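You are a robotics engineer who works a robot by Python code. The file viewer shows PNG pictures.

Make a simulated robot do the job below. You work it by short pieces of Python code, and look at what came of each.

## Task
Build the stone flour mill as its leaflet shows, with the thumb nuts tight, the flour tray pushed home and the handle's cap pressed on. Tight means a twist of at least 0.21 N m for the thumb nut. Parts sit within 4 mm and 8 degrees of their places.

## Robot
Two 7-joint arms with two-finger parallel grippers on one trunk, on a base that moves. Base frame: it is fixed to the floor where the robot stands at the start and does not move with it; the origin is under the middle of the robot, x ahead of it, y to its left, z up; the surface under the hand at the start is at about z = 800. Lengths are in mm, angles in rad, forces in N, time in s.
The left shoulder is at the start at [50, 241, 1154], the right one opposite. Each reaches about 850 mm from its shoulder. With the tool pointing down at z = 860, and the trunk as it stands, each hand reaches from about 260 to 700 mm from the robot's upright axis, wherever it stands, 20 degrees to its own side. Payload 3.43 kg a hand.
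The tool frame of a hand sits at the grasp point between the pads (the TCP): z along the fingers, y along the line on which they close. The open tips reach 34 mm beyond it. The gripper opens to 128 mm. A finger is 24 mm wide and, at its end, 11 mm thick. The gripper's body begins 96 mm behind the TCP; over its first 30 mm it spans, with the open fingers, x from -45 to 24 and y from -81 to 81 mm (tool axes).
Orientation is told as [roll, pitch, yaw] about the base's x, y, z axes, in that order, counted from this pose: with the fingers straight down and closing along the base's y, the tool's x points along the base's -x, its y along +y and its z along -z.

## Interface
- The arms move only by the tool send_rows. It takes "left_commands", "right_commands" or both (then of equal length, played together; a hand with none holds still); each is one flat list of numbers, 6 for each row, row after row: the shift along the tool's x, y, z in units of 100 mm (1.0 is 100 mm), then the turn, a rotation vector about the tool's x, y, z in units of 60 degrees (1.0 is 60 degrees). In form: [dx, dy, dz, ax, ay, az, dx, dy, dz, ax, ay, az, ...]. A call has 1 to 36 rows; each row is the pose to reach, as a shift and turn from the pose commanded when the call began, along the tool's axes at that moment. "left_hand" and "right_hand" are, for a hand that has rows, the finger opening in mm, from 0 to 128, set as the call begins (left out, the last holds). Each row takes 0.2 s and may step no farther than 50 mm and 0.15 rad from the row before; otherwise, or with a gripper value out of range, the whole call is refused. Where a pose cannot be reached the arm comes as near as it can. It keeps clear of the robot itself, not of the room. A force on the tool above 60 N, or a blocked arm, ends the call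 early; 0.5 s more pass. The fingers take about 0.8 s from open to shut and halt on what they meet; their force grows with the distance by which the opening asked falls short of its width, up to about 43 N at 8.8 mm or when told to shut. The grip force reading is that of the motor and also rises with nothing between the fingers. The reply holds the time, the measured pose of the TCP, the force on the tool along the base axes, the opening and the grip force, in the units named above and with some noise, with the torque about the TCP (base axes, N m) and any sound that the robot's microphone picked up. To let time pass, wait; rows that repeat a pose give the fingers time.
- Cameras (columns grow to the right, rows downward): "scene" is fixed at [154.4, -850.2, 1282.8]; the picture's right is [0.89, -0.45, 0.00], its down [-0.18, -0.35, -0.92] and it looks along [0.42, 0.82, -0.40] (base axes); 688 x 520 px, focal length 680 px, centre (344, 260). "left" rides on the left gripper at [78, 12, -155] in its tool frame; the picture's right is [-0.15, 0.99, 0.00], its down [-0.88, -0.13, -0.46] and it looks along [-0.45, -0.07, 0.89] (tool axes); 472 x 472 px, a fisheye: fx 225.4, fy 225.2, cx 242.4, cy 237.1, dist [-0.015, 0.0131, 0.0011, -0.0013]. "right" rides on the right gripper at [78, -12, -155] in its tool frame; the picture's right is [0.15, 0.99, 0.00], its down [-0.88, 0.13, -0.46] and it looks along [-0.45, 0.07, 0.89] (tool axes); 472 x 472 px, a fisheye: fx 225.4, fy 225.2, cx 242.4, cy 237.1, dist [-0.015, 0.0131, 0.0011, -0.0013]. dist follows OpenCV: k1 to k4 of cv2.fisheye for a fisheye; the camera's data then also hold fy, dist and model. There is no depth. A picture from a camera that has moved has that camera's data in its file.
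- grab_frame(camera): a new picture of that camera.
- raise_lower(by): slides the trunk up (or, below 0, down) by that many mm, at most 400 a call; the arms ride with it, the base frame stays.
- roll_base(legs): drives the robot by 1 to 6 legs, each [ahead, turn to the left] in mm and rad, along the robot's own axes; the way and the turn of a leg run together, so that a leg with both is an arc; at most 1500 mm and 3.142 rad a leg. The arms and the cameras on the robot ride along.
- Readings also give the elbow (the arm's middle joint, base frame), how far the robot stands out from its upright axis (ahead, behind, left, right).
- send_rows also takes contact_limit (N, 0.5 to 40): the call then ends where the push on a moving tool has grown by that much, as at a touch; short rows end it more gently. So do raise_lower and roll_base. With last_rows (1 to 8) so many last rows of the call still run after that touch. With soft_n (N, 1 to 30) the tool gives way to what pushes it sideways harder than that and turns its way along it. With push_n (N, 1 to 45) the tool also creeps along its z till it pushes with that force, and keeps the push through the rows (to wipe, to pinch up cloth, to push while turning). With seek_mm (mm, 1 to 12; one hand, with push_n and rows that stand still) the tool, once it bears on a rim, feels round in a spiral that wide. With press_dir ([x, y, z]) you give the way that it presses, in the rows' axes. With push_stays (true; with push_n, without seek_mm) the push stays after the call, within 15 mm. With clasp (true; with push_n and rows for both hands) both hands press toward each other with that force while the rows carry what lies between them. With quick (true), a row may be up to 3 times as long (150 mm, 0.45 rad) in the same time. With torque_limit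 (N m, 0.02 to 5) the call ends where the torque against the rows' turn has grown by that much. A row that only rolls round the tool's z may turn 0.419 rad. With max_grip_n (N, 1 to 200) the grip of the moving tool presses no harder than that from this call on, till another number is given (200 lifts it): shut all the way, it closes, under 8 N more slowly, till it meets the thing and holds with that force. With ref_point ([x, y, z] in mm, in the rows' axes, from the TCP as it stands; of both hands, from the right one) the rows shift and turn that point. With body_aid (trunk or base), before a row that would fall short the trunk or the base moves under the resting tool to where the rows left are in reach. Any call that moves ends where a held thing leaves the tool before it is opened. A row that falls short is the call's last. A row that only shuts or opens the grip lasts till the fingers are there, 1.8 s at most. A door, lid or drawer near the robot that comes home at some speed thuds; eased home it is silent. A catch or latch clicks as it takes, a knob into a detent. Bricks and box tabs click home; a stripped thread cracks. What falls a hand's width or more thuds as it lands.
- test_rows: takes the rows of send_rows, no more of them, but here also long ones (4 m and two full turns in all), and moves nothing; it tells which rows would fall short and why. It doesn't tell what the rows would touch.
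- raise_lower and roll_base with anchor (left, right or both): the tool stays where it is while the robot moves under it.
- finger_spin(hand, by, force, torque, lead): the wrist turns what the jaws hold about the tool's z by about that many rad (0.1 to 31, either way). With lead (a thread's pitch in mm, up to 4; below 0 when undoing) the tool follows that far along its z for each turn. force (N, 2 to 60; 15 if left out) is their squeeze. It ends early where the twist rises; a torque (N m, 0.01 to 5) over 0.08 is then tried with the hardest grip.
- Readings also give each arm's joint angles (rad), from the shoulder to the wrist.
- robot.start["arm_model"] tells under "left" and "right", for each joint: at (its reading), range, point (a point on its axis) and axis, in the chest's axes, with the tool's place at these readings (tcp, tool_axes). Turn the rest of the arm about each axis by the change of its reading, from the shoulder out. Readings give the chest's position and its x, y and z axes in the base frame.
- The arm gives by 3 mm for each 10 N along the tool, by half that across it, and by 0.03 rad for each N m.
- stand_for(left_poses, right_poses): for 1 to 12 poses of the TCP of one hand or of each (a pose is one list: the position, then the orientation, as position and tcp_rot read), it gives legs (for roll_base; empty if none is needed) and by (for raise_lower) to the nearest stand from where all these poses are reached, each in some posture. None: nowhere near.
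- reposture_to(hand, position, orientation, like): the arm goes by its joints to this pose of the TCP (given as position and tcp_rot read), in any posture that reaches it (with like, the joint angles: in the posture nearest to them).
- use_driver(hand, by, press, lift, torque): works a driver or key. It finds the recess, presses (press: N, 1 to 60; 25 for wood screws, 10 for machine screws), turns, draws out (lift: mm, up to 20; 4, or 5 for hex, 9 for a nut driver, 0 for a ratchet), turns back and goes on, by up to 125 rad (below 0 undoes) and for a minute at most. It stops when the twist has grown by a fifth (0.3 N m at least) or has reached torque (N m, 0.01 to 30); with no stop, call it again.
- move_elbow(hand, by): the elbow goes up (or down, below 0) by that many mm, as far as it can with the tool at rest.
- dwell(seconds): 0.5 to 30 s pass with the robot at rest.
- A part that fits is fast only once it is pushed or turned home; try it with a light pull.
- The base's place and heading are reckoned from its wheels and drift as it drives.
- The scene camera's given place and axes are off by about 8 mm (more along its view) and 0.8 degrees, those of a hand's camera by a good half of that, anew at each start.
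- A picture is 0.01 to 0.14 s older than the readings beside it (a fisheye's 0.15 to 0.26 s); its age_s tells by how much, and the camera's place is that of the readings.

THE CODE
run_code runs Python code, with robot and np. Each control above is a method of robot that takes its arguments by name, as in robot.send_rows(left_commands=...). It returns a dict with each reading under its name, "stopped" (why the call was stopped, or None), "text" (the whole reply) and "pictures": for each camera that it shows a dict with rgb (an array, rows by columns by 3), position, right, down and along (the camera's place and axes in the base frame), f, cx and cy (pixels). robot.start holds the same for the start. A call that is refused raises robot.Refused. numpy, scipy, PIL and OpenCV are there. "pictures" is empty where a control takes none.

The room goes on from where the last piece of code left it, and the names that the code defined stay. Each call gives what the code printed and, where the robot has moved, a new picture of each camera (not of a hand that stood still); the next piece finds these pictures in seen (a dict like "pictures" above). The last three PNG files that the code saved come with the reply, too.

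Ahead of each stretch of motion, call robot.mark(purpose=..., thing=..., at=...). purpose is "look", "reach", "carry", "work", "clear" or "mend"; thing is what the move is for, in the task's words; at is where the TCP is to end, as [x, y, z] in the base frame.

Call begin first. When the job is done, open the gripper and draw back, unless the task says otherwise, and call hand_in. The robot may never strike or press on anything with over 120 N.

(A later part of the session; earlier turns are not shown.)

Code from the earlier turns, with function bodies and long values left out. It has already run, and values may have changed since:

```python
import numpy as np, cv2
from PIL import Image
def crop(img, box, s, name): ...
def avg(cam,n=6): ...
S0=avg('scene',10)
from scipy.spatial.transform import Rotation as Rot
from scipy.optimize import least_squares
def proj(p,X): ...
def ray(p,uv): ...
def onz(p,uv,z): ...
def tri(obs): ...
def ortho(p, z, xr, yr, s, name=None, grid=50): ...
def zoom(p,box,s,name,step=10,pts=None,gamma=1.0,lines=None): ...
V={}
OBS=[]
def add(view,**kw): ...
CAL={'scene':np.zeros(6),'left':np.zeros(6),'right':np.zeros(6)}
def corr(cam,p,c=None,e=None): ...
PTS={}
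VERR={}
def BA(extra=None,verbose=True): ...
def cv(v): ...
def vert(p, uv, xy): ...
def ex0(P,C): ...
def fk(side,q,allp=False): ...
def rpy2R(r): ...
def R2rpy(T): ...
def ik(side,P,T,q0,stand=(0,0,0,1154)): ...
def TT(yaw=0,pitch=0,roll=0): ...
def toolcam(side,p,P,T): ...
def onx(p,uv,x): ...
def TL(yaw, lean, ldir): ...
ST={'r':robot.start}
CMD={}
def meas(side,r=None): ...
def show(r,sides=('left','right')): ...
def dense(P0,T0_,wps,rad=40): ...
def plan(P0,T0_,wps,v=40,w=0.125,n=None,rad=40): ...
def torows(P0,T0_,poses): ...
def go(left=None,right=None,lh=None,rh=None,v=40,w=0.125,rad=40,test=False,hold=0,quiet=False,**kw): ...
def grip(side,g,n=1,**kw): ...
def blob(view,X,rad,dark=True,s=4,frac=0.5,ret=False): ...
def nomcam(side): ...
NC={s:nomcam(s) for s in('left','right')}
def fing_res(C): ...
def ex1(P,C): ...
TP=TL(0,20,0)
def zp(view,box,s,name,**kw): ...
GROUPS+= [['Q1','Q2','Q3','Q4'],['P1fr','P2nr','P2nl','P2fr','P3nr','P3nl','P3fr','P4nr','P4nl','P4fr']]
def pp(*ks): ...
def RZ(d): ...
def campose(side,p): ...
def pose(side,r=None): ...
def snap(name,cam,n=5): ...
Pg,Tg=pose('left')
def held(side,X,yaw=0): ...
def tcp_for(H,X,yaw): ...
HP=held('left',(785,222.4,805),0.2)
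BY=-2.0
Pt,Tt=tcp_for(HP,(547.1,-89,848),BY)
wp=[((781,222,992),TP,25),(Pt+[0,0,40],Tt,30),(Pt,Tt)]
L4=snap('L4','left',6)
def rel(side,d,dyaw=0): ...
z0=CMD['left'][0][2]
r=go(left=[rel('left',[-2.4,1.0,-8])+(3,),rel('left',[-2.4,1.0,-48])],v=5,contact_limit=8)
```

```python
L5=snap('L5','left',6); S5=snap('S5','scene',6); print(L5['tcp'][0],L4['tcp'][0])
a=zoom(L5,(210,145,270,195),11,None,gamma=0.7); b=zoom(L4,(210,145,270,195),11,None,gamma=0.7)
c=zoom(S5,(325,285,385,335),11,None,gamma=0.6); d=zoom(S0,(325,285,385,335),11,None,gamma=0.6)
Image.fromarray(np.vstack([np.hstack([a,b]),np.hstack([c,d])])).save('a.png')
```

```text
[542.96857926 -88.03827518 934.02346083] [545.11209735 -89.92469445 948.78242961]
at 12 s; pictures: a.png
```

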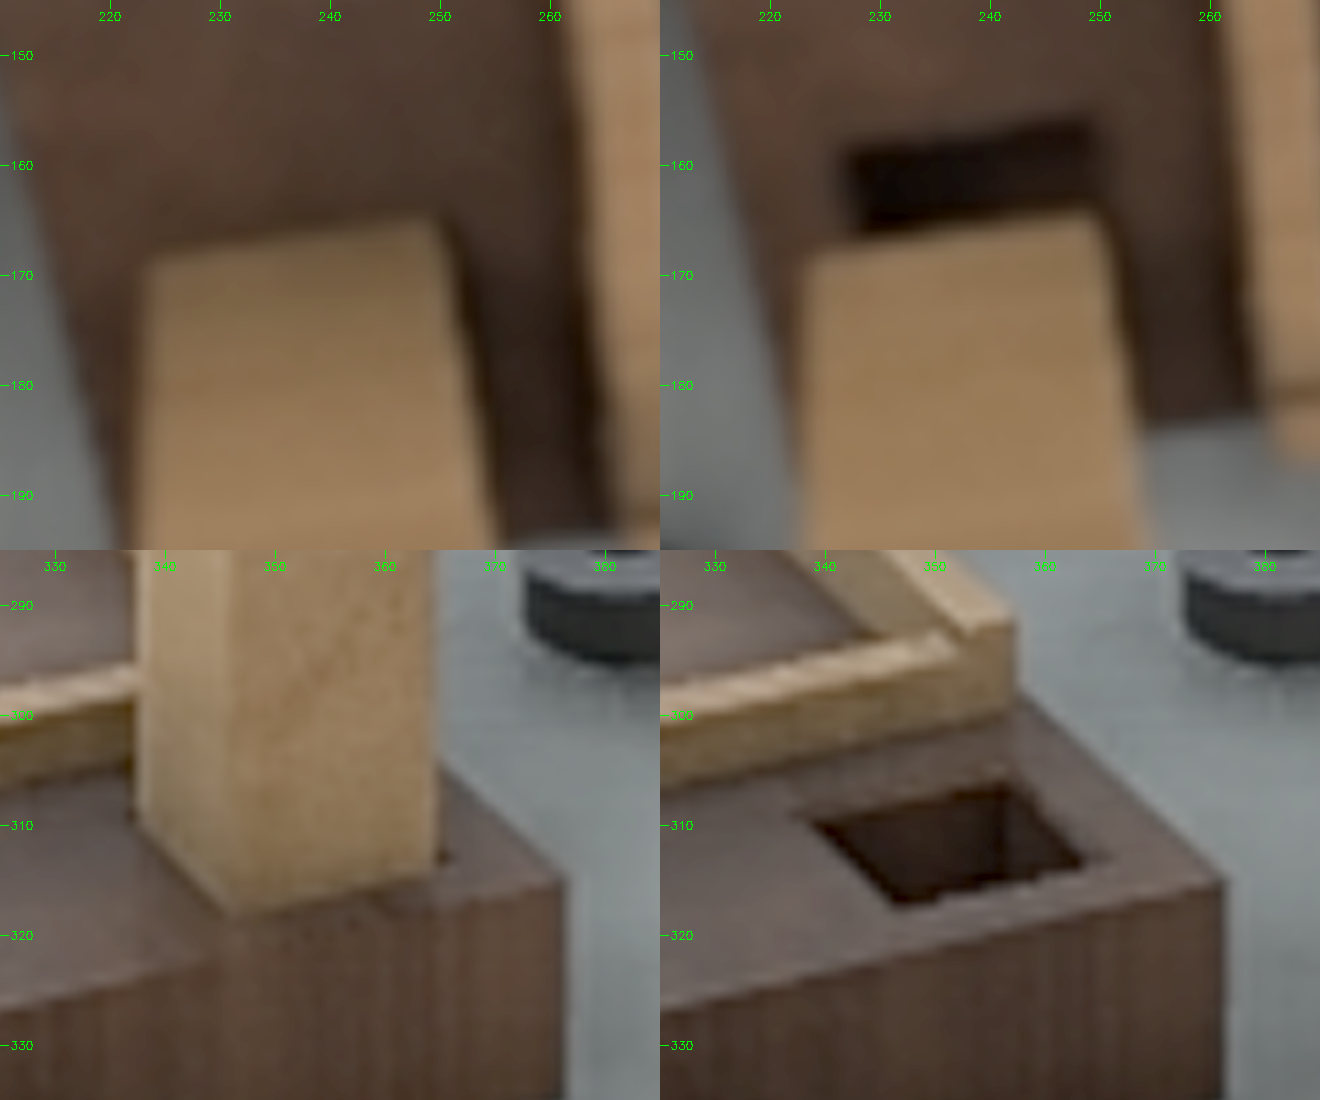

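```python
def press(side,n,seek=None,d=(0,0,-1),rows=3,**kw):
    P,T=CMD[side]; a={side+'_commands':[0.0]*6*rows,'push_n':n,'press_dir':[round(float(x),5) for x in T.T@np.array(d,float)]}
    if seek: a['seek_mm']=seek
    P0=meas(side)[0]; r=robot.send_rows(**a,**kw); show(r,(side,)); CMD[side]=pose(side)
    print('moved',np.round(CMD[side][0]-P0,1)); return r
robot.mark(purpose='work',thing='first post',at=[543,-88,912])
r=press('left',22,seek=3)
```

```text
t 15.8 stopped: stopped in row 3 (left hand): it sank and bears again, or is held from two sides; the commanded pose is now the measured one
left [543.1, -87.9, 912.9] rpy [  0.4 -19.9  -2.1] F [0.1, 0.7, 0.5] M [-0.02, 0.03, 0.01] gap 26.8 grip 42.8 q [ 1.71 -0.05 -1.77  1.66 -1.8   1.4  -1.44]
  > left joints allow a turn about the tool's z of: [1.571, -4.712]
  > the left tool went since the first touch: [1.0, -0.8, -20.7]
  > stopped in row 3 (left hand): it sank and bears again, or is held from two sides; the commanded pose is now the measured one
moved [  1.1  -0.2 -21.3]
at 16 s; pictures: scene, left
```

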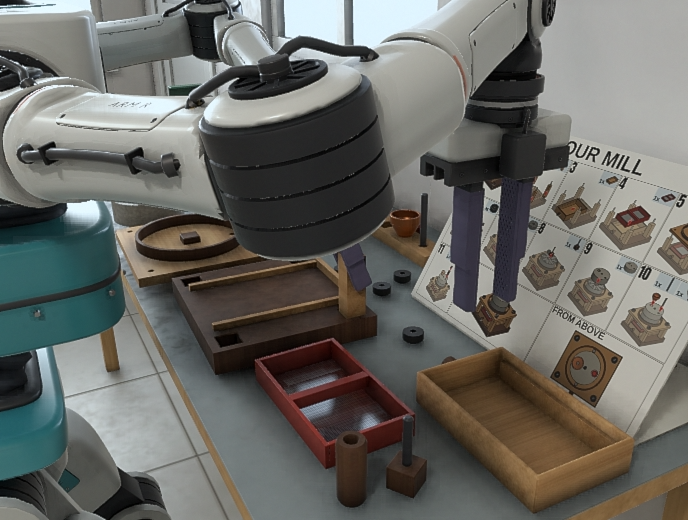

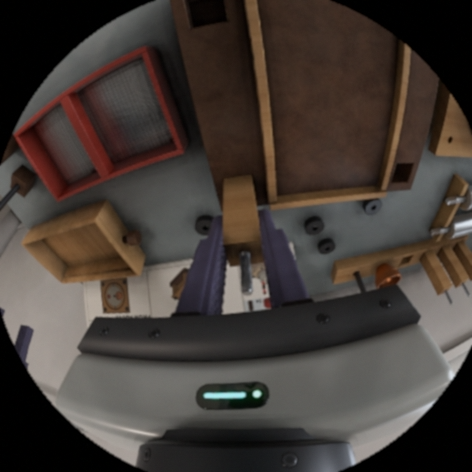

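```python
PH1=CMD['left']
robot.mark(purpose='work',thing='first post',at=[543,-88,914])
r=go(left=[rel('left',[0,0,2.5])],v=1.3,contact_limit=5,hold=2)
print(pose('left')[0]-PH1[0])
```

```text
left err [ 0.1 -1.5 -1.5] [-0.08  0.01 -0.11]
t 17.2 stopped: None
left [543.7, -90.1, 913.6] rpy [  0.3 -19.9  -2.2] F [0.2, 0.0, -0.6] M [0.04, 0.06, -0.01] gap 26.8 grip 43.3 q [ 1.71 -0.04 -1.76  1.66 -1.79  1.4  -1.44]
  > left joints allow a turn about the tool's z of: [1.571, -4.712]
[ 0.14483629 -0.37328379  1.58396858]
at 17 s; pictures: scene
```

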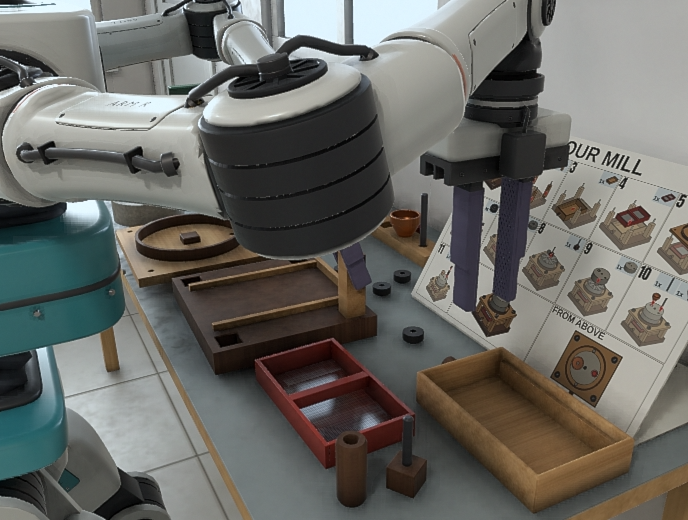

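```python
def sq(c,h,z,yaw=BY):
    return np.array([np.array([c[0],c[1],z])+RZ(yaw)@[a*h,b*h,0] for a,b in[(-1,-1),(1,-1),(1,1),(-1,1),(-1,-1)]])
ims=[]
for v,k in[('R1','S_nr'),('R1','S_nl'),('L4','S_nr'),('L2','S_fl'),('R0','S_nl'),('L1','S_nl')]:
    p=cv(v); c=proj(p,PTS[k]).astype(int); c[1]=max(c[1],18)
    a=zoom(p,(c[0]-18,c[1]-18,c[0]+18,c[1]+18),6,None,gamma=0.45,step=0)
    b=zoom(p,(c[0]-18,c[1]-18,c[0]+18,c[1]+18),6,None,gamma=0.45,step=0,lines=[proj(p,sq(PTS[k],14.5,832.5)),proj(p,sq(PTS[k],14.5,810.5))])
    ims.append(np.vstack([a,b]))
Image.fromarray(np.hstack(ims)).save('a.png')
```

```text
at 17 s; pictures: a.png
```

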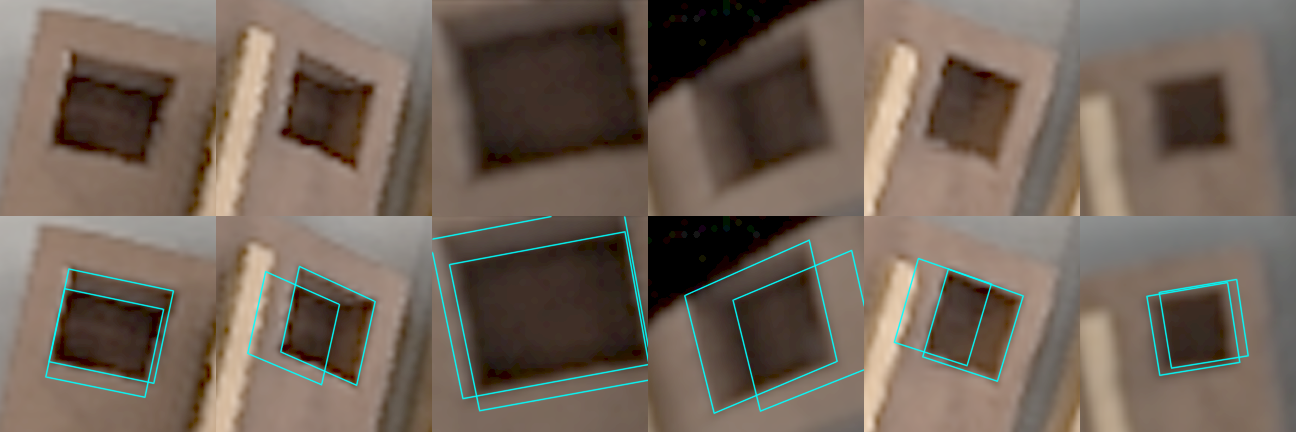

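```python
robot.mark(purpose='work',thing='first post',at=[543,-89,912])
r=press('left',30,rows=4)
robot.mark(purpose='clear',thing='first post',at=[543,-89,1000])
r=grip('left',40)
P,T=CMD['left']
robot.mark(purpose='reach',thing='second post',at=[783,283,904])
wp=[((P[0]-8,P[1],1012),T,30),((760,283.2,1008),TP,35),((783,283.2,904),TP)]
go(left=wp,test=True)
go(left=wp)
L6=snap('L6','left',5)
zp('L6',(150,130,400,330),5,'a.png',gamma=0.8);
```

```text
t 18.2 stopped: None
left [543.2, -88.6, 911.4] rpy [  0.2 -20.3  -2.1] F [-2.5, 3.5, 28.9] M [0.18, 0.26, 0.01] gap 26.8 grip 42.9 q [ 1.71 -0.05 -1.77  1.66 -1.8   1.4  -1.43]
  > left joints allow a turn about the tool's z of: [1.571, -4.887]
moved [-0.3  1.6 -1.8]
t 19.8 stopped: None
left [543.6, -88.8, 911.7] rpy [  0.3 -20.   -2.1] F [0.1, -0.5, -0.2] M [-0.03, -0.02, 0.0] gap 40.0 grip 0.0 q [ 1.71 -0.04 -1.77  1.66 -1.8   1.4  -1.43]
  > left joints allow a turn about the tool's z of: [1.571, -4.712]
17 rows; every row is in reach
left err [ -0.1   0.5 -15.5] [0.11 0.35 0.15]
t 23.7 stopped: None
left [782.9, 283.7, 888.5] rpy [  0.1 -19.7   0.1] F [0.2, 0.5, 0.4] M [-0.03, -0.04, -0.01] gap 40.0 grip 0.0 q [ 1.56  0.62 -1.71  1.11 -1.69  1.13 -2.6 ]
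  > left joints allow a turn about the tool's z of: [0.349, -5.585]
at 24 s; pictures: scene, left, a.png
```

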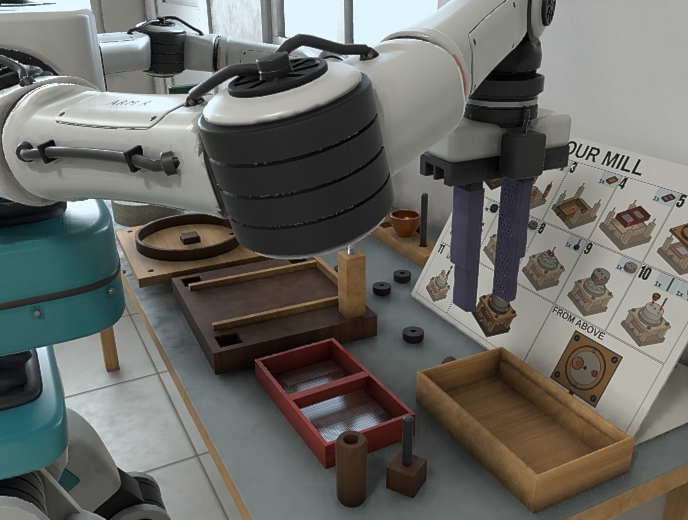

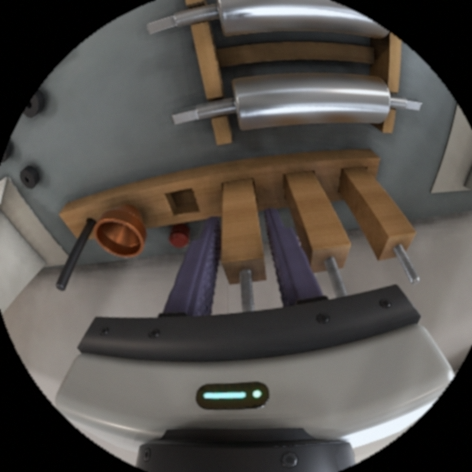

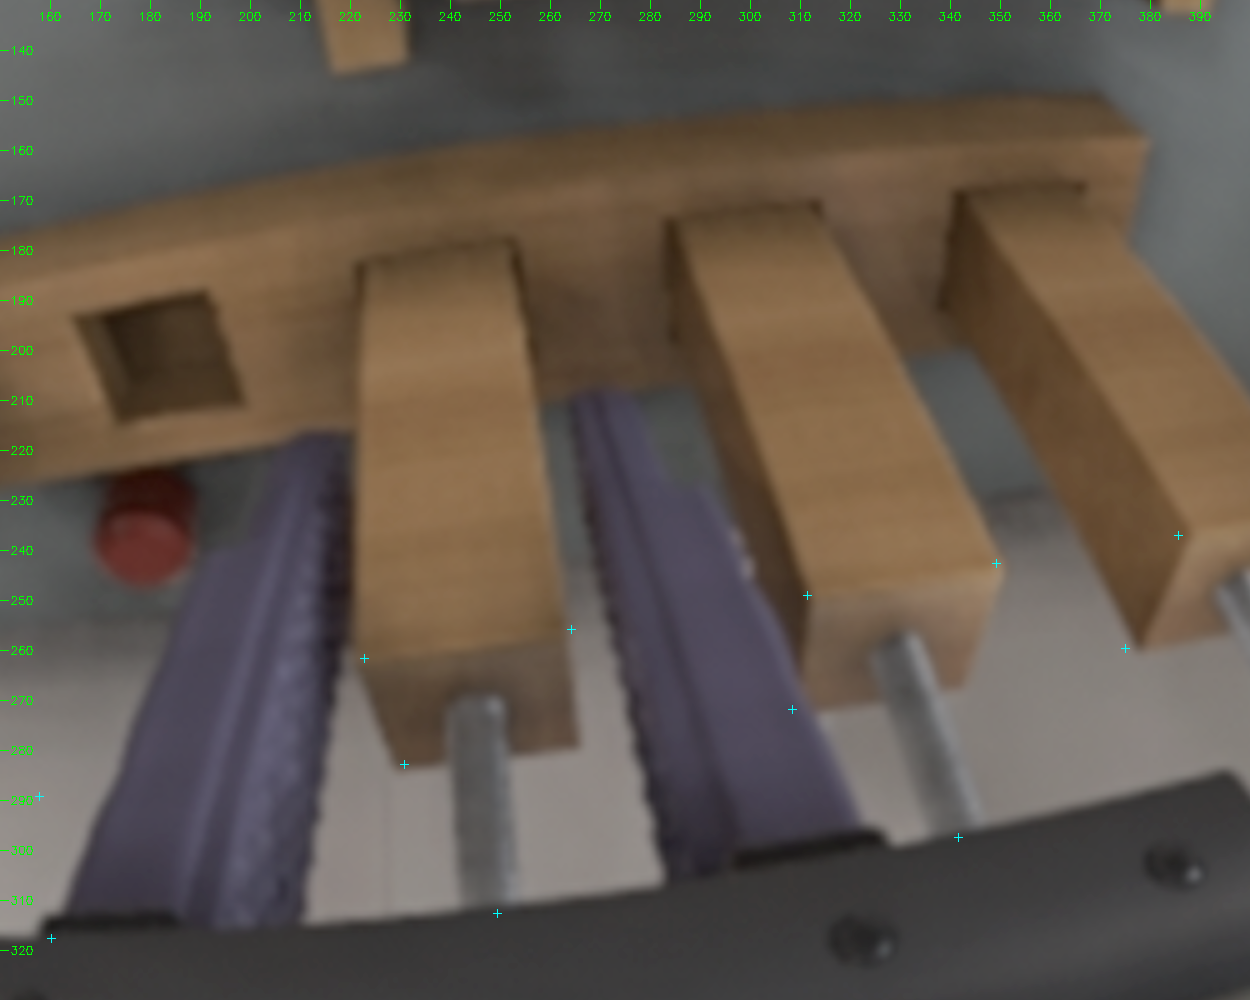

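```python
add('L6',P2nr=(221.3,262.5,.5),P2nl=(263,256.5,.5),P2fr=(229.7,284.3,.5),P3nr=(312,249.5,.5),P3nl=(350.3,243.5,.5),P3fr=(310,272.3,.5),P4nr=(388,236.3,.5),P4fr=(378,260,.5),CAP=(178.7,239.3,.6))
add('L1',CAP=(262.5,307,1))
BA(ex1,verbose=False)
pp('P2nr','P2nl','P2fr','P3nr','P3nl','P3fr','P4nr','P4nl','P4fr','S_fl','S_fr','S_nl','S_nr','CAP'); print(CAL['left'],VERR['L6'])
def postc(view,uvs,z=914):
    p=cv(view); c=np.array([onz(p,uv,z) for uv in uvs]); return c.mean(0),c
C2,c=postc('L6',[(221.3,262.5),(263,256.5),(229.7,284.3),(266.3,279.5)],PTS['P2nr'][2]); print(C2,c)
CMD['left']=pose('left')
r=grip('left',0)
Pg,Tg=pose('left'); print(Pg)
HP=held('left',(C2[0],Pg[1],804.5),0.1)
Pt,Tt=tcp_for(HP,(PTS['S_nr'][0],PTS['S_nr'][1],846),BY-90)
P,T=CMD['left']
wp=[((P[0],P[1],P[2]+92),T,25),((560,130,P[2]+92),RZ(-35)@T,60),(Pt+[0,0,45],Tt,30),(Pt,Tt)]
print(Pt); go(left=wp,test=True)
```

```text
P2nr [772.8 268.6 915.1]
P2nl [772.3 296.4 915.2]
P2fr [800.1 269.1 915.2]
P3nr [772.7 329.2 915. ]
P3nl [772.6 357.6 915.1]
P3fr [800.3 330.1 915. ]
P4nr [772.4 390.  915. ]
P4nl [772.2 417.8 915. ]
P4fr [800.5 390.7 915.1]
S_fl [554.2 112.  833.5]
S_fr [547.5 -89.  833.3]
S_nl [379.2 118.7 833.3]
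S_nr [372.1 -82.4 833.2]
CAP [844.8 197.2 813.7]
[-6.82293788e-01 -2.22774139e+00 -5.87937988e-01  8.76180939e-03
  9.33843673e-04  7.29830753e-03] [ 5.09868418e-01 -1.29214763e-02 -7.67185741e-01  4.52305288e-05
  1.82839857e-04 -3.11174221e-04]
[786.77025804 282.47431367 915.06551064] [[772.93381997 268.32239766 915.06551064]
 [772.41333364 296.15912412 915.06551064]
 [800.99176242 268.72111817 915.06551064]
 [800.74211614 296.69461473 915.06551064]]
t 24.5 stopped: None
left [783.0, 283.8, 888.6] rpy [  0.1 -19.8   0.1] F [0.2, 0.7, -0.1] M [0.01, 0.0, 0.02] gap 27.3 grip 43.6 q [ 1.56  0.62 -1.71  1.11 -1.69  1.13 -2.6 ]
  > left joints allow a turn about the tool's z of: [0.349, -5.585]
[783.58725823 282.95689781 888.85561076]
[372.17836548 -79.2165226  930.35561076]
20 rows; every row is in reach
at 25 s; pictures: scene, left
```

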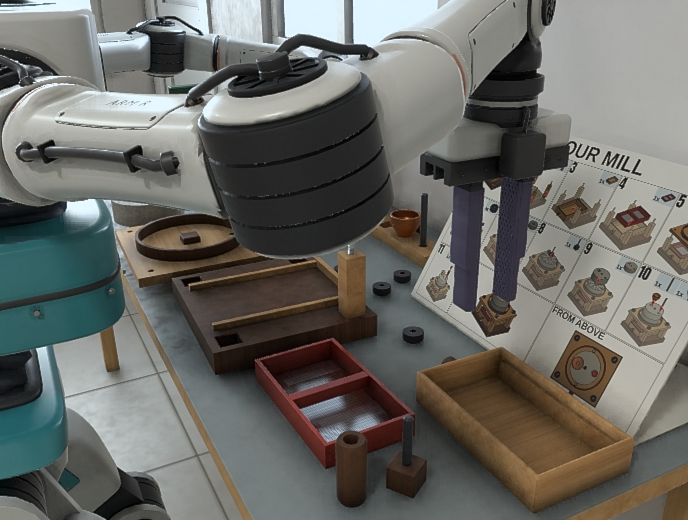

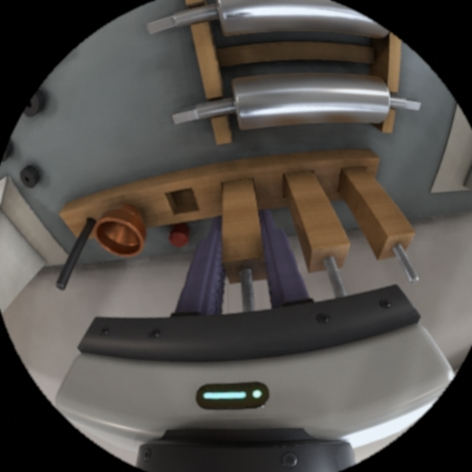

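```python
robot.mark(purpose='carry',thing='second post',at=list(Pt-[0,0,35]))
go(left=wp)
L7=snap('L7','left',6); S7=snap('S7','scene',5)
def postlines(p,H,side='left',P=None,T=None):
    if P is None: P,T=p['tcp']
    c=P+T@H[0]; Ro=T@H[1]
    return c,np.degrees(Rot.from_matrix(Ro).as_euler('xyz')),np.array([c+Ro@[a*14,b*14,0] for a,b in[(-1,-1),(1,-1),(1,1),(-1,1),(-1,-1)]])
def checkpost(lv,sv,k):
    p=cv(lv); s=cv(sv); c,e,q=postlines(p,HP); print('post bottom',c,e,'socket',PTS[k])
    u=proj(p,c).astype(int); a=zoom(p,(u[0]-35,u[1]-35,u[0]+35,u[1]+25),9,None,gamma=0.7); b=zoom(p,(u[0]-35,u[1]-35,u[0]+35,u[1]+25),9,None,gamma=0.7,lines=[proj(p,q),proj(p,sq(PTS[k],14.5,PTS[k][2]))])
    u=proj(s,c).astype(int); cc=zoom(s,(u[0]-35,u[1]-25,u[0]+35,u[1]+35),9,None,gamma=0.7); d=zoom(s,(u[0]-35,u[1]-25,u[0]+35,u[1]+35),9,None,gamma=0.7,lines=[proj(s,q),proj(s,sq(PTS[k],14.5,PTS[k][2]))])
    Image.fromarray(np.vstack([np.hstack([a,b]),np.hstack([cc,d])])).save('a.png')
checkpost('L7','S7','S_nr')
```

```text
left err [-2.6  2.  -1.5] [ 0.   -0.16 -0.12]
t 28.9 stopped: None
left [369.6, -77.2, 928.9] rpy [  0.2 -19.7 -92.2] F [-0.5, 0.7, -0.5] M [0.0, -0.01, -0.01] gap 27.3 grip 42.7 q [ 1.66  0.2  -1.65  2.19 -1.68  1.15 -2.73]
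  > left joints allow a turn about the tool's z of: [0.175, -5.76]
post bottom [370.09768361 -81.00791935 844.40243097] [ 1.29496931e-01  3.62281768e-03 -9.21118675e+01] socket [372.06172857 -82.39738468 833.22360951]
at 29 s; pictures: scene, left, a.png
```

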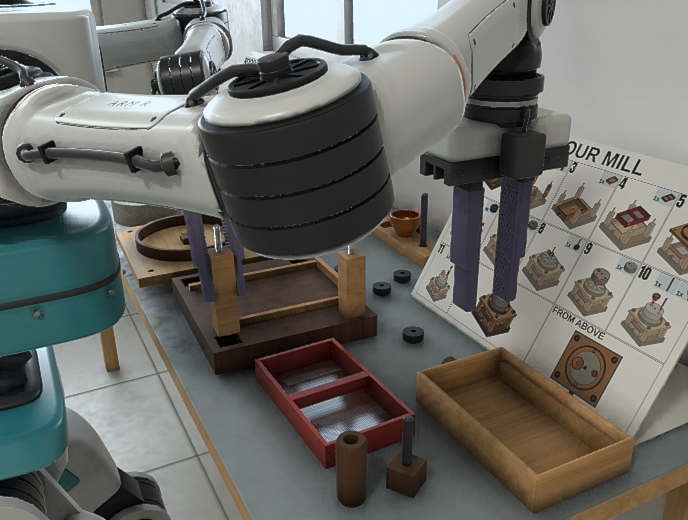

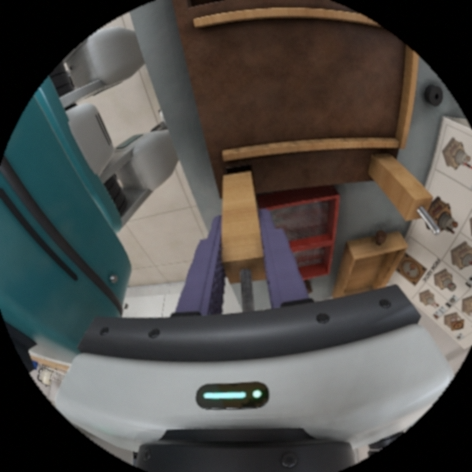

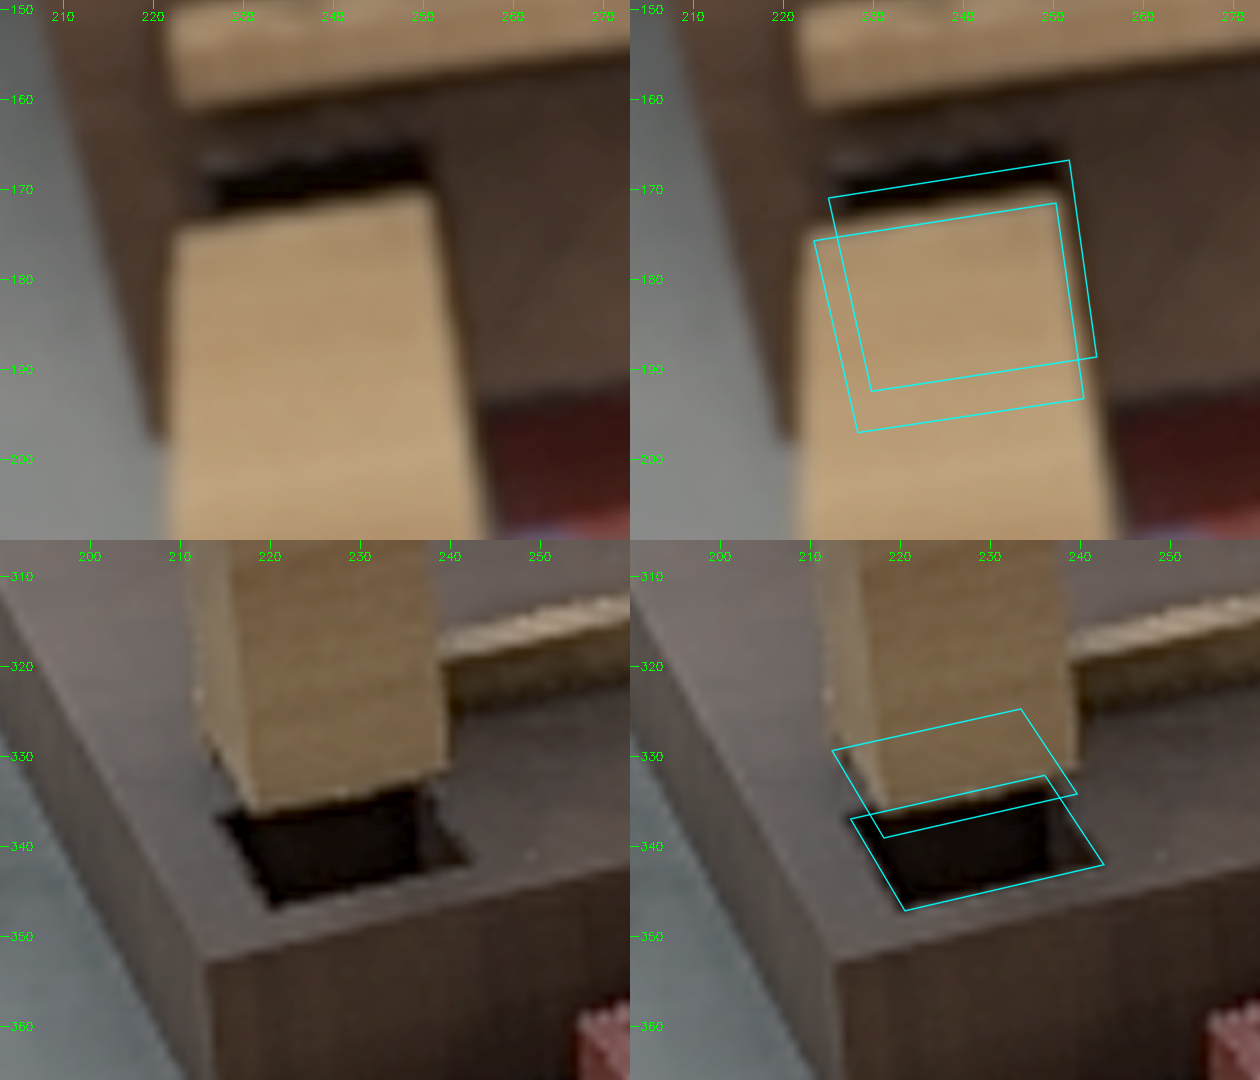

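```python
def fitsq(obs,c0,h=14,yaw=BY,fixz=None):
    def f(c):
        r=[]
        for p,(a,b),uv in obs: r+=list(proj(p,np.array([c[0],c[1],c[2]])+RZ(yaw)@[a*h,b*h,0])-uv)
        if fixz is not None: r.append((c[2]-fixz)/0.5)
        return r
    s=least_squares(f,c0); return s.x,np.round(s.fun,1)
uv,X,d=blob('L7',PTS['N2'],9,ret=True); print(X-PTS['N2']); add('L7',N2=uv)
zp('L7',(165,0,472,300),4.2,'a.png',gamma=0.7)
S=cv('S0'); l7=cv('L7')
so=[(S,(-1,1),(212.3,327)),(S,(-1,-1),(218,336.3)),(S,(1,-1),(240,331.5))]; lo=[(l7,(-1,1),(222.3,174.5)),(l7,(1,1),(251,170))]
print('post',fitsq(so+lo,[370,-81,846]))
for z in(845,846,847,848): print(z,'scene',fitsq(so,[370,-81,846],fixz=z)[0],'left',fitsq(lo,[370,-81,846],fixz=z)[0])
print('socket by left',fitsq([(l7,(-1,1),(224.3,168.7)),(l7,(1,1),(250.7,164.8))],[370,-81,833],h=14.5,fixz=833.2))
print('socket by scene',fitsq([(S,(-1,1),(214,336.8)),(S,(-1,-1),(220.3,347.2)),(S,(1,-1),(242.7,342))],[370,-81,833],h=14.5,fixz=833.2))
```

```text
[-3.16471894  2.64324102  0.        ]
post (array([370.79013632, -78.23709208, 846.5944745 ]), array([-0.2, -0.2, -0.1,  0.1, -0.7,  0.1,  1.1, -0.1, -0.3,  0.1]))
845 scene [371.92346324 -75.57957487 845.00501477] left [370.30797299 -78.98087152 845.02769224]
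846 scene [371.44141178 -77.35641633 846.00440804] left [370.37951805 -78.42017678 846.02565382]
847 scene [370.95936846 -79.13322713 847.00379243] left [370.45105115 -77.85954553 847.02355047]
848 scene [370.47733309 -80.91000768 848.00316799] left [370.52257205 -77.29897935 848.0213802 ]
socket by left (array([371.63581072, -79.68246898, 833.19106601]), array([-0.3,  0.2,  0.3, -0.2, -0. ]))
socket by scene (array([371.89249068, -82.17120615, 833.20504755]), array([ 0.3,  0.1,  0. , -0.1, -0.3,  0. ,  0. ]))
at 29 s; pictures: a.png
```

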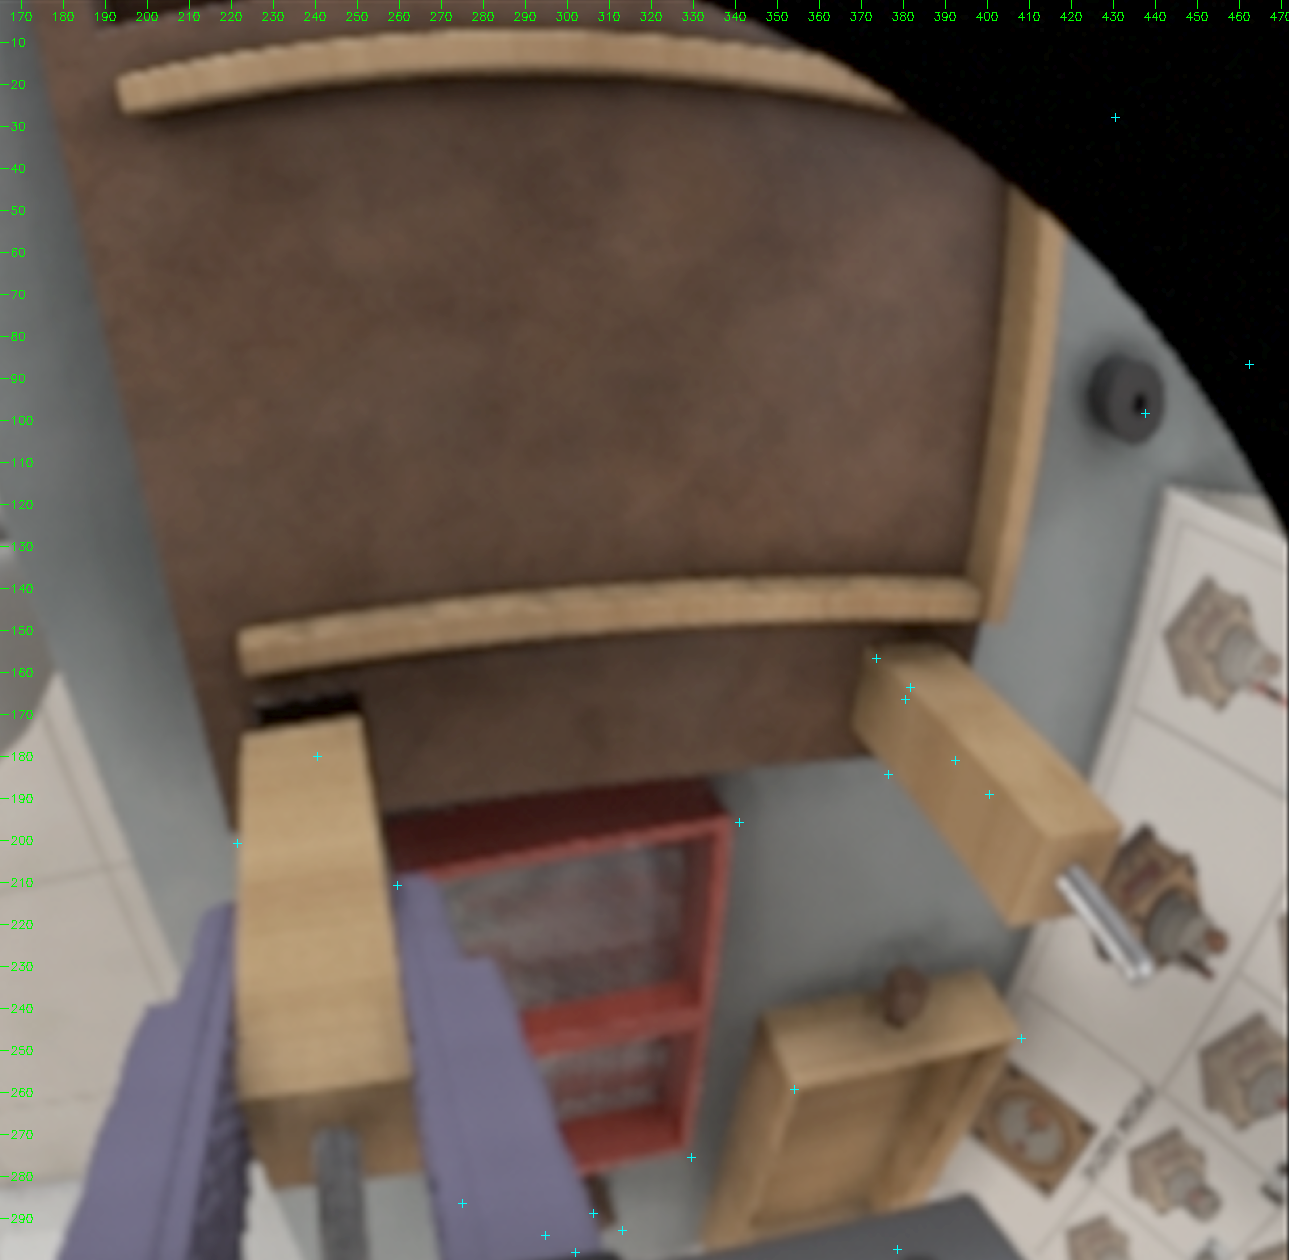

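```python
add('L7',V_fl=(338.7,193.8,.6),T_nl=(353.3,258.5,.7),T_fl=(405.5,245,.7),s_nl=(372,154.5,.7),V_fr=(328.5,273,.7),n_nl=(224.3,168.7,.7),n_fl=(250.7,164.8,.5))
add('S0',n_nl=(214,336.8),n_fl=(236.3,332.3))
GROUPS[2]+=['n_nl','n_fl']
BA(ex1,verbose=True)
for k,e in VERR.items(): print(k,np.round(e[:3],1),np.round(np.degrees(e[3:]),2))
S=cv('S0'); l7=cv('L7')
so=[(S,(-1,1),(212.3,327)),(S,(-1,-1),(218,336.3)),(S,(1,-1),(240,331.5))]; lo=[(l7,(-1,1),(222.3,174.5)),(l7,(1,1),(251,170))]
print('post',fitsq(so+lo,[370,-81,846]))
print('socket',fitsq([(l7,(-1,1),(224.3,168.7)),(l7,(1,1),(250.7,164.8)),(S,(-1,1),(214,336.8)),(S,(-1,-1),(220.3,347.2)),(S,(1,-1),(242.7,342))],[370,-81,833],h=14.5))
```

```text
cost 99.84115943500169 557
scene [-0.7  7.9 20.3] [ 0.45 -0.22  0.74] sd [1.3 1.7 1.6] [0.07 0.07 0.08]
left [-0.7 -2.6  0.2] [0.44 0.13 0.56] sd [0.5 0.8 1. ] [0.1  0.09 0.07]
right [1.1 0.8 3.8] [ 0.04 -0.   -0.19] sd [0.5 0.8 1.2] [0.11 0.09 0.08]
B_fl [583.3 135.5 831.9] [0.8 0.9 1.3]
B_fr [ 574.  -113.8  831.7] [0.6 0.6 1.3]
B_nl [354.1 145.7 831.9] [0.7 0.9 1.3]
B_nr [ 344.8 -105.1  831.7] [0.6 0.6 1.3]
Bc [412.1 696.1 853.7] [1.4 3.5 2.2]
CAP [845.6 197.6 812.7] [6.8 3.3 7. ]
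D_fl [513.7 388.  831.5] [0.9 1.3 1.4]
D_fr [508.1 187.8 831.5] [0.6 0.7 1.3]
D_nl [338.  393.2 831.5] [0.8 0.9 1.4]
D_nr [332.3 192.4 831.5] [0.6 0.7 1.4]
F_f [500.1 287.9 831.6] [0.9 1.1 1.4]
F_n [345.5 292.5 831.5] [0.9 1.  1.4]
G [ 397.3 -375.2  866.6] [0.7 0.8 1.4]
K1 [ 433.1 -379.6  822.9] [0.7 0.8 1.4]
K2 [ 449.7 -404.   823.3] [0.7 0.9 1.4]
K3 [ 474.1 -389.4  823. ] [0.7 0.8 1.4]
K4 [ 457.5 -365.2  822.8] [0.8 1.  1.4]
N1 [625.3  93.9 812.4] [0.6 0.5 1.3]
N2 [648.1   2.5 812.4] [0.6 0.5 1.3]
N3 [700.7  26.7 812.4] [0.7 0.5 1.3]
N4 [ 612.3 -145.5  812.2] [0.6 0.6 1.3]
P1fr [800.4 208.1 914.1] [1.  0.6 1.3]
P1nr [773.4 208.4 914. ] [0.9 0.6 1.3]
P2fr [801.1 269.4 914.3] [1.  0.6 1.3]
P2nl [773.3 296.8 914.2] [1.  0.6 1.3]
P2nr [773.7 268.8 914.1] [0.9 0.6 1.3]
P3fr [801.5 330.6 914. ] [1.1 0.7 1.3]
P3nl [773.8 358.3 914.1] [1.1 0.8 1.3]
P3nr [773.8 329.7 914.1] [1.  0.7 1.3]
P4fr [802.  391.6 914.2] [1.3 1.1 1.3]
P4nl [773.5 418.8 914.1] [1.4 1.4 1.3]
P4nr [773.7 390.9 914. ] [1.1 1.  1.3]
Q1 [786.1 222.2 946.9] [1.1 0.7 1.3]
Q2 [787.6 283.2 947.1] [1.2 0.8 1.3]
Q3 [787.7 344.2 947. ] [1.3 1.2 1.3]
Q4 [787.7 405.4 947. ] [1.4 1.6 1.4]
Rc [399.2 519.7 858.5] [0.9 1.4 1.6]
Rf [359.1 522.2 858.4] [0.9 1.3 1.6]
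Rh [449.3 516.1 858.5] [0.9 1.4 1.6]
SP [ 453.8 -384.3  876.7] [0.7 0.8 1.4]
S_fl [554.8 112.7 832. ] [0.7 0.7 1.3]
S_fr [547.8 -88.6 831.8] [0.7 0.6 1.3]
S_nl [379.5 119.7 831.8] [0.6 0.7 1.3]
S_nr [372.1 -81.7 831.7] [0.6 0.6 1.3]
T_fl [ 662.5 -269.7  837.2] [0.8 0.8 1.4]
T_fr [ 662.2 -473.5  837.2] [0.9 1.  1.4]
T_nl [ 538.6 -268.8  837.3] [0.7 0.8 1.4]
T_nr [ 538.4 -471.6  837.8] [0.8 0.9 1.4]
V_fl [ 497.1 -131.8  826. ] [0.5 0.6 1.3]
V_fr [ 502.4 -324.   825.9] [0.7 0.7 1.3]
V_nl [ 387.1 -135.6  826. ] [0.6 0.6 1.3]
V_nr [ 393.  -326.9  826.3] [0.6 0.8 1.4]
a_nl [537.3 -75.  847.1] [0.7 0.6 1.4]
a_nr [ 535.4 -104.2  847.1] [0.7 0.6 1.4]
n_fl [387.4 -68.  831.7] [0.6 0.8 1.3]
n_nl [358.  -66.3 831.8] [0.7 0.9 1.3]
s_nl [534.2 -73.7 831.9] [0.6 0.6 1.3]
L0 {'F_f': [0.1, -0.7]}
L7 {'V_fl': [1.0, -0.1], 'T_nl': [-0.1, -0.7], 'T_fl': [1.7, 0.4], 'V_fr': [0.3, 0.9], 'n_nl': [-0.8, 0.0]}
R0 {'V_nl': [-0.7, 0.9], 'K1': [-0.6, -0.5], 'K4': [-0.7, 0.2]}
R2 {'T_nl': [0.2, 0.8]}
S0 {'S_fl': [0.6, 0.9]}
L2 {'P2nl': [-0.7, -0.1], 'P3nl': [-0.1, 0.8], 'P3fr': [0.6, -0.4], 'P4fr': [1.5, -0.3], 'P1fr': [0.2, -0.7]}
L0 [-0.8  1.1 -0.2] [-0.    0.02  0.21]
R0 [-0.2 -0.5  0.3] [-0.    0.   -0.05]
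L1 [-0.8  0.1  0.4] [0.01 0.05 0.01]
R1 [-0.7  0.2 -0.6] [-0.    0.01 -0.02]
L2 [-1.4 -0.5  0. ] [-0.02  0.05 -0.02]
R2 [ 0.1  0.2 -0.3] [ 0.02 -0.01  0.02]
L3 [0.2 0.  0.1] [ 0.03 -0.02 -0.01]
L4 [0.3 0.  0.3] [-0.01 -0.05 -0.  ]
L6 [ 0.6  0.2 -0.8] [ 0.    0.01 -0.01]
L7 [ 0.4 -0.3  0.7] [-0.05 -0.04  0.01]
post (array([371.04224256, -79.51210522, 846.09951969]), array([ 0.4, -0.3,  0.5,  0. , -0.1, -0. ,  0.4, -0.1, -1.1,  0. ]))
socket (array([372.22808194, -81.60611053, 831.69130834]), array([-0.5,  0.2, -0.2, -0.2,  0.5,  0.1,  0.3, -0.1, -0. , -0.1]))
at 29 s; pictures: none, as the robot has not moved
```

```python
robot.mark(purpose='carry',thing='second post',at=[371,-79.5,893])
z0=L7['tcp'][0][2]
r=go(left=[rel('left',[1.2,-2.1,-8])+(3,),rel('left',[1.2,-2.1,-46])],v=5,contact_limit=18)
CMD['left']=pose('left'); print('went down',z0-CMD['left'][0][2],CMD['left'][0])
```

```text
t 31.7 stopped: stopped in row 11 (left hand): the force on the tool changed by as much as was asked; the commanded pose now lies on the row's line, as far along as the tool got
left [371.9, -80.3, 894.0] rpy [  0.1 -19.8 -92.2] F [-0.1, -0.2, 1.0] M [0.03, 0.04, -0.01] gap 27.3 grip 42.8 q [ 1.6   0.19 -1.73  2.17 -1.78  1.11 -2.72]
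  > left joints allow a turn about the tool's z of: [0.349, -6.109]
  > stopped in row 11 (left hand): the force on the tool changed by as much as was asked; the commanded pose now lies on the row's line, as far along as the tool got
went down 34.87191480471279 [371.96761394 -80.50503019 893.88612512]
at 32 s; pictures: scene, left
```

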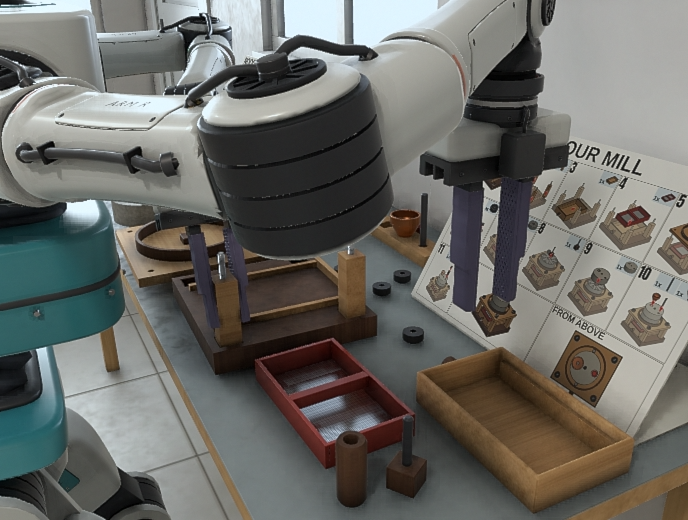

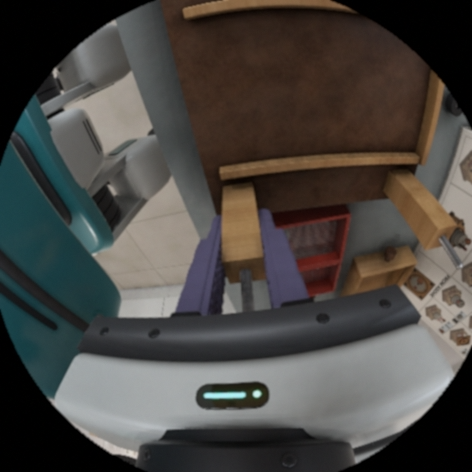

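```python
robot.mark(purpose='clear',thing='second post',at=[372,-40,980])
r=grip('left',40)
P,T=CMD['left']
robot.mark(purpose='reach',thing='third post',at=[783,344,895])
wp=[((P[0]+2,P[1]+40,990),T,35),((580,160,1005),RZ(-35)@TP,60),((760,344.2,1008),TP,35),((783,344.2,895),TP)]
go(left=wp)
L8=snap('L8','left',5)
zp('L8',(170,150,400,330),5,'a.png',gamma=0.8);
```

```text
t 32.4 stopped: None
left [372.3, -81.3, 894.7] rpy [  0.  -19.9 -92.1] F [0.5, 0.6, 0.1] M [-0.05, -0.01, 0.0] gap 40.0 grip 0.0 q [ 1.6   0.19 -1.73  2.17 -1.78  1.11 -2.72]
  > left joints allow a turn about the tool's z of: [0.349, -6.109]
left err [ 2.  -1.1  0.2] [-0.22  0.06 -0.19]
t 37.0 stopped: None
left [785.0, 343.1, 895.2] rpy [ -0.2 -19.9  -0.1] F [-1.0, 1.0, -0.1] M [0.02, 0.01, 0.01] gap 40.0 grip 0.0 q [ 1.56  0.71 -1.7   1.05 -1.64  1.13 -2.76]
  > left joints allow a turn about the tool's z of: [0.175, -5.76]
at 37 s; pictures: scene, left, a.png
```

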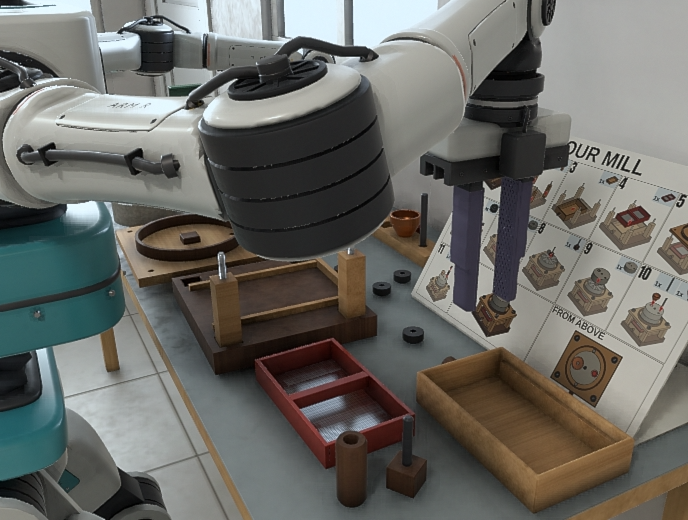

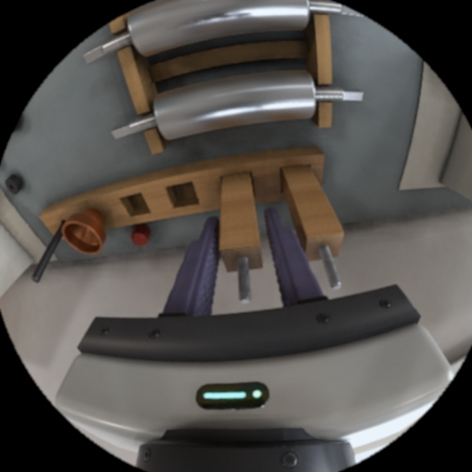

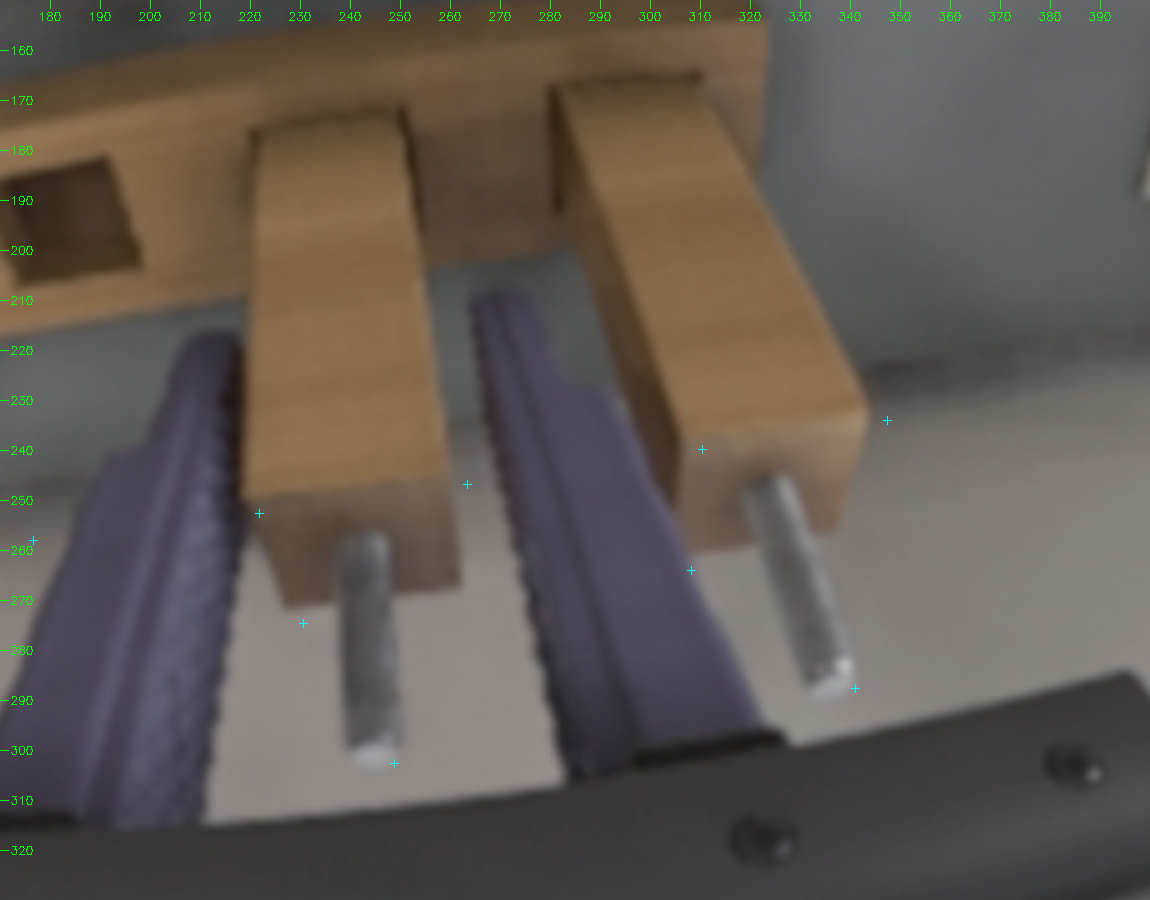

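```python
l8=cv('L8')
C3,c=postc('L8',[(218.5,250),(260,245),(227,272),(262.5,267.3)],914.1); print(C3,c,L8['tcp'][0])
dy=C3[1]-L8['tcp'][0][1]
robot.mark(purpose='reach',thing='third post',at=[785,342,895])
r=go(left=[rel('left',[0,dy,0])],lh=0,hold=4)
Pg,Tg=pose('left'); print(Pg)
HP=held('left',(Pg[0]+C3[0]-L8['tcp'][0][0],Pg[1],804.8),0.1)
Pt,Tt=tcp_for(HP,(PTS['S_nl'][0],PTS['S_nl'][1],844),BY+90)
P,T=CMD['left']
wp=[((P[0],P[1],P[2]+95),T,25),((560,210,P[2]+95),RZ(40)@T,60),(Pt+[0,0,45],Tt,30),(Pt,Tt)]
print(Pt); go(left=wp,test=True)
```

```text
[784.21690515 342.1739263  914.1       ] [[770.74386708 328.13832967 914.1       ]
 [771.46508104 356.11928732 914.1       ]
 [797.37354203 328.62637493 914.1       ]
 [797.28513042 355.81171328 914.1       ]] [785.78175793 343.57399357 895.14247798]
left err [2.3 0.6 1.6] [-0.22  0.06 -0.19]
t 38.1 stopped: None
left [785.3, 343.4, 896.6] rpy [ -0.2 -19.9  -0.1] F [-0.5, -0.5, 1.1] M [-0.02, 0.0, 0.01] gap 27.2 grip 42.7 q [ 1.57  0.71 -1.7   1.06 -1.64  1.13 -2.76]
  > left joints allow a turn about the tool's z of: [0.175, -5.76]
[785.40093529 343.0101529  895.82242394]
[379.60589135 121.30865513 935.02242394]
18 rows; every row is in reach
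at 38 s; pictures: scene, left
```

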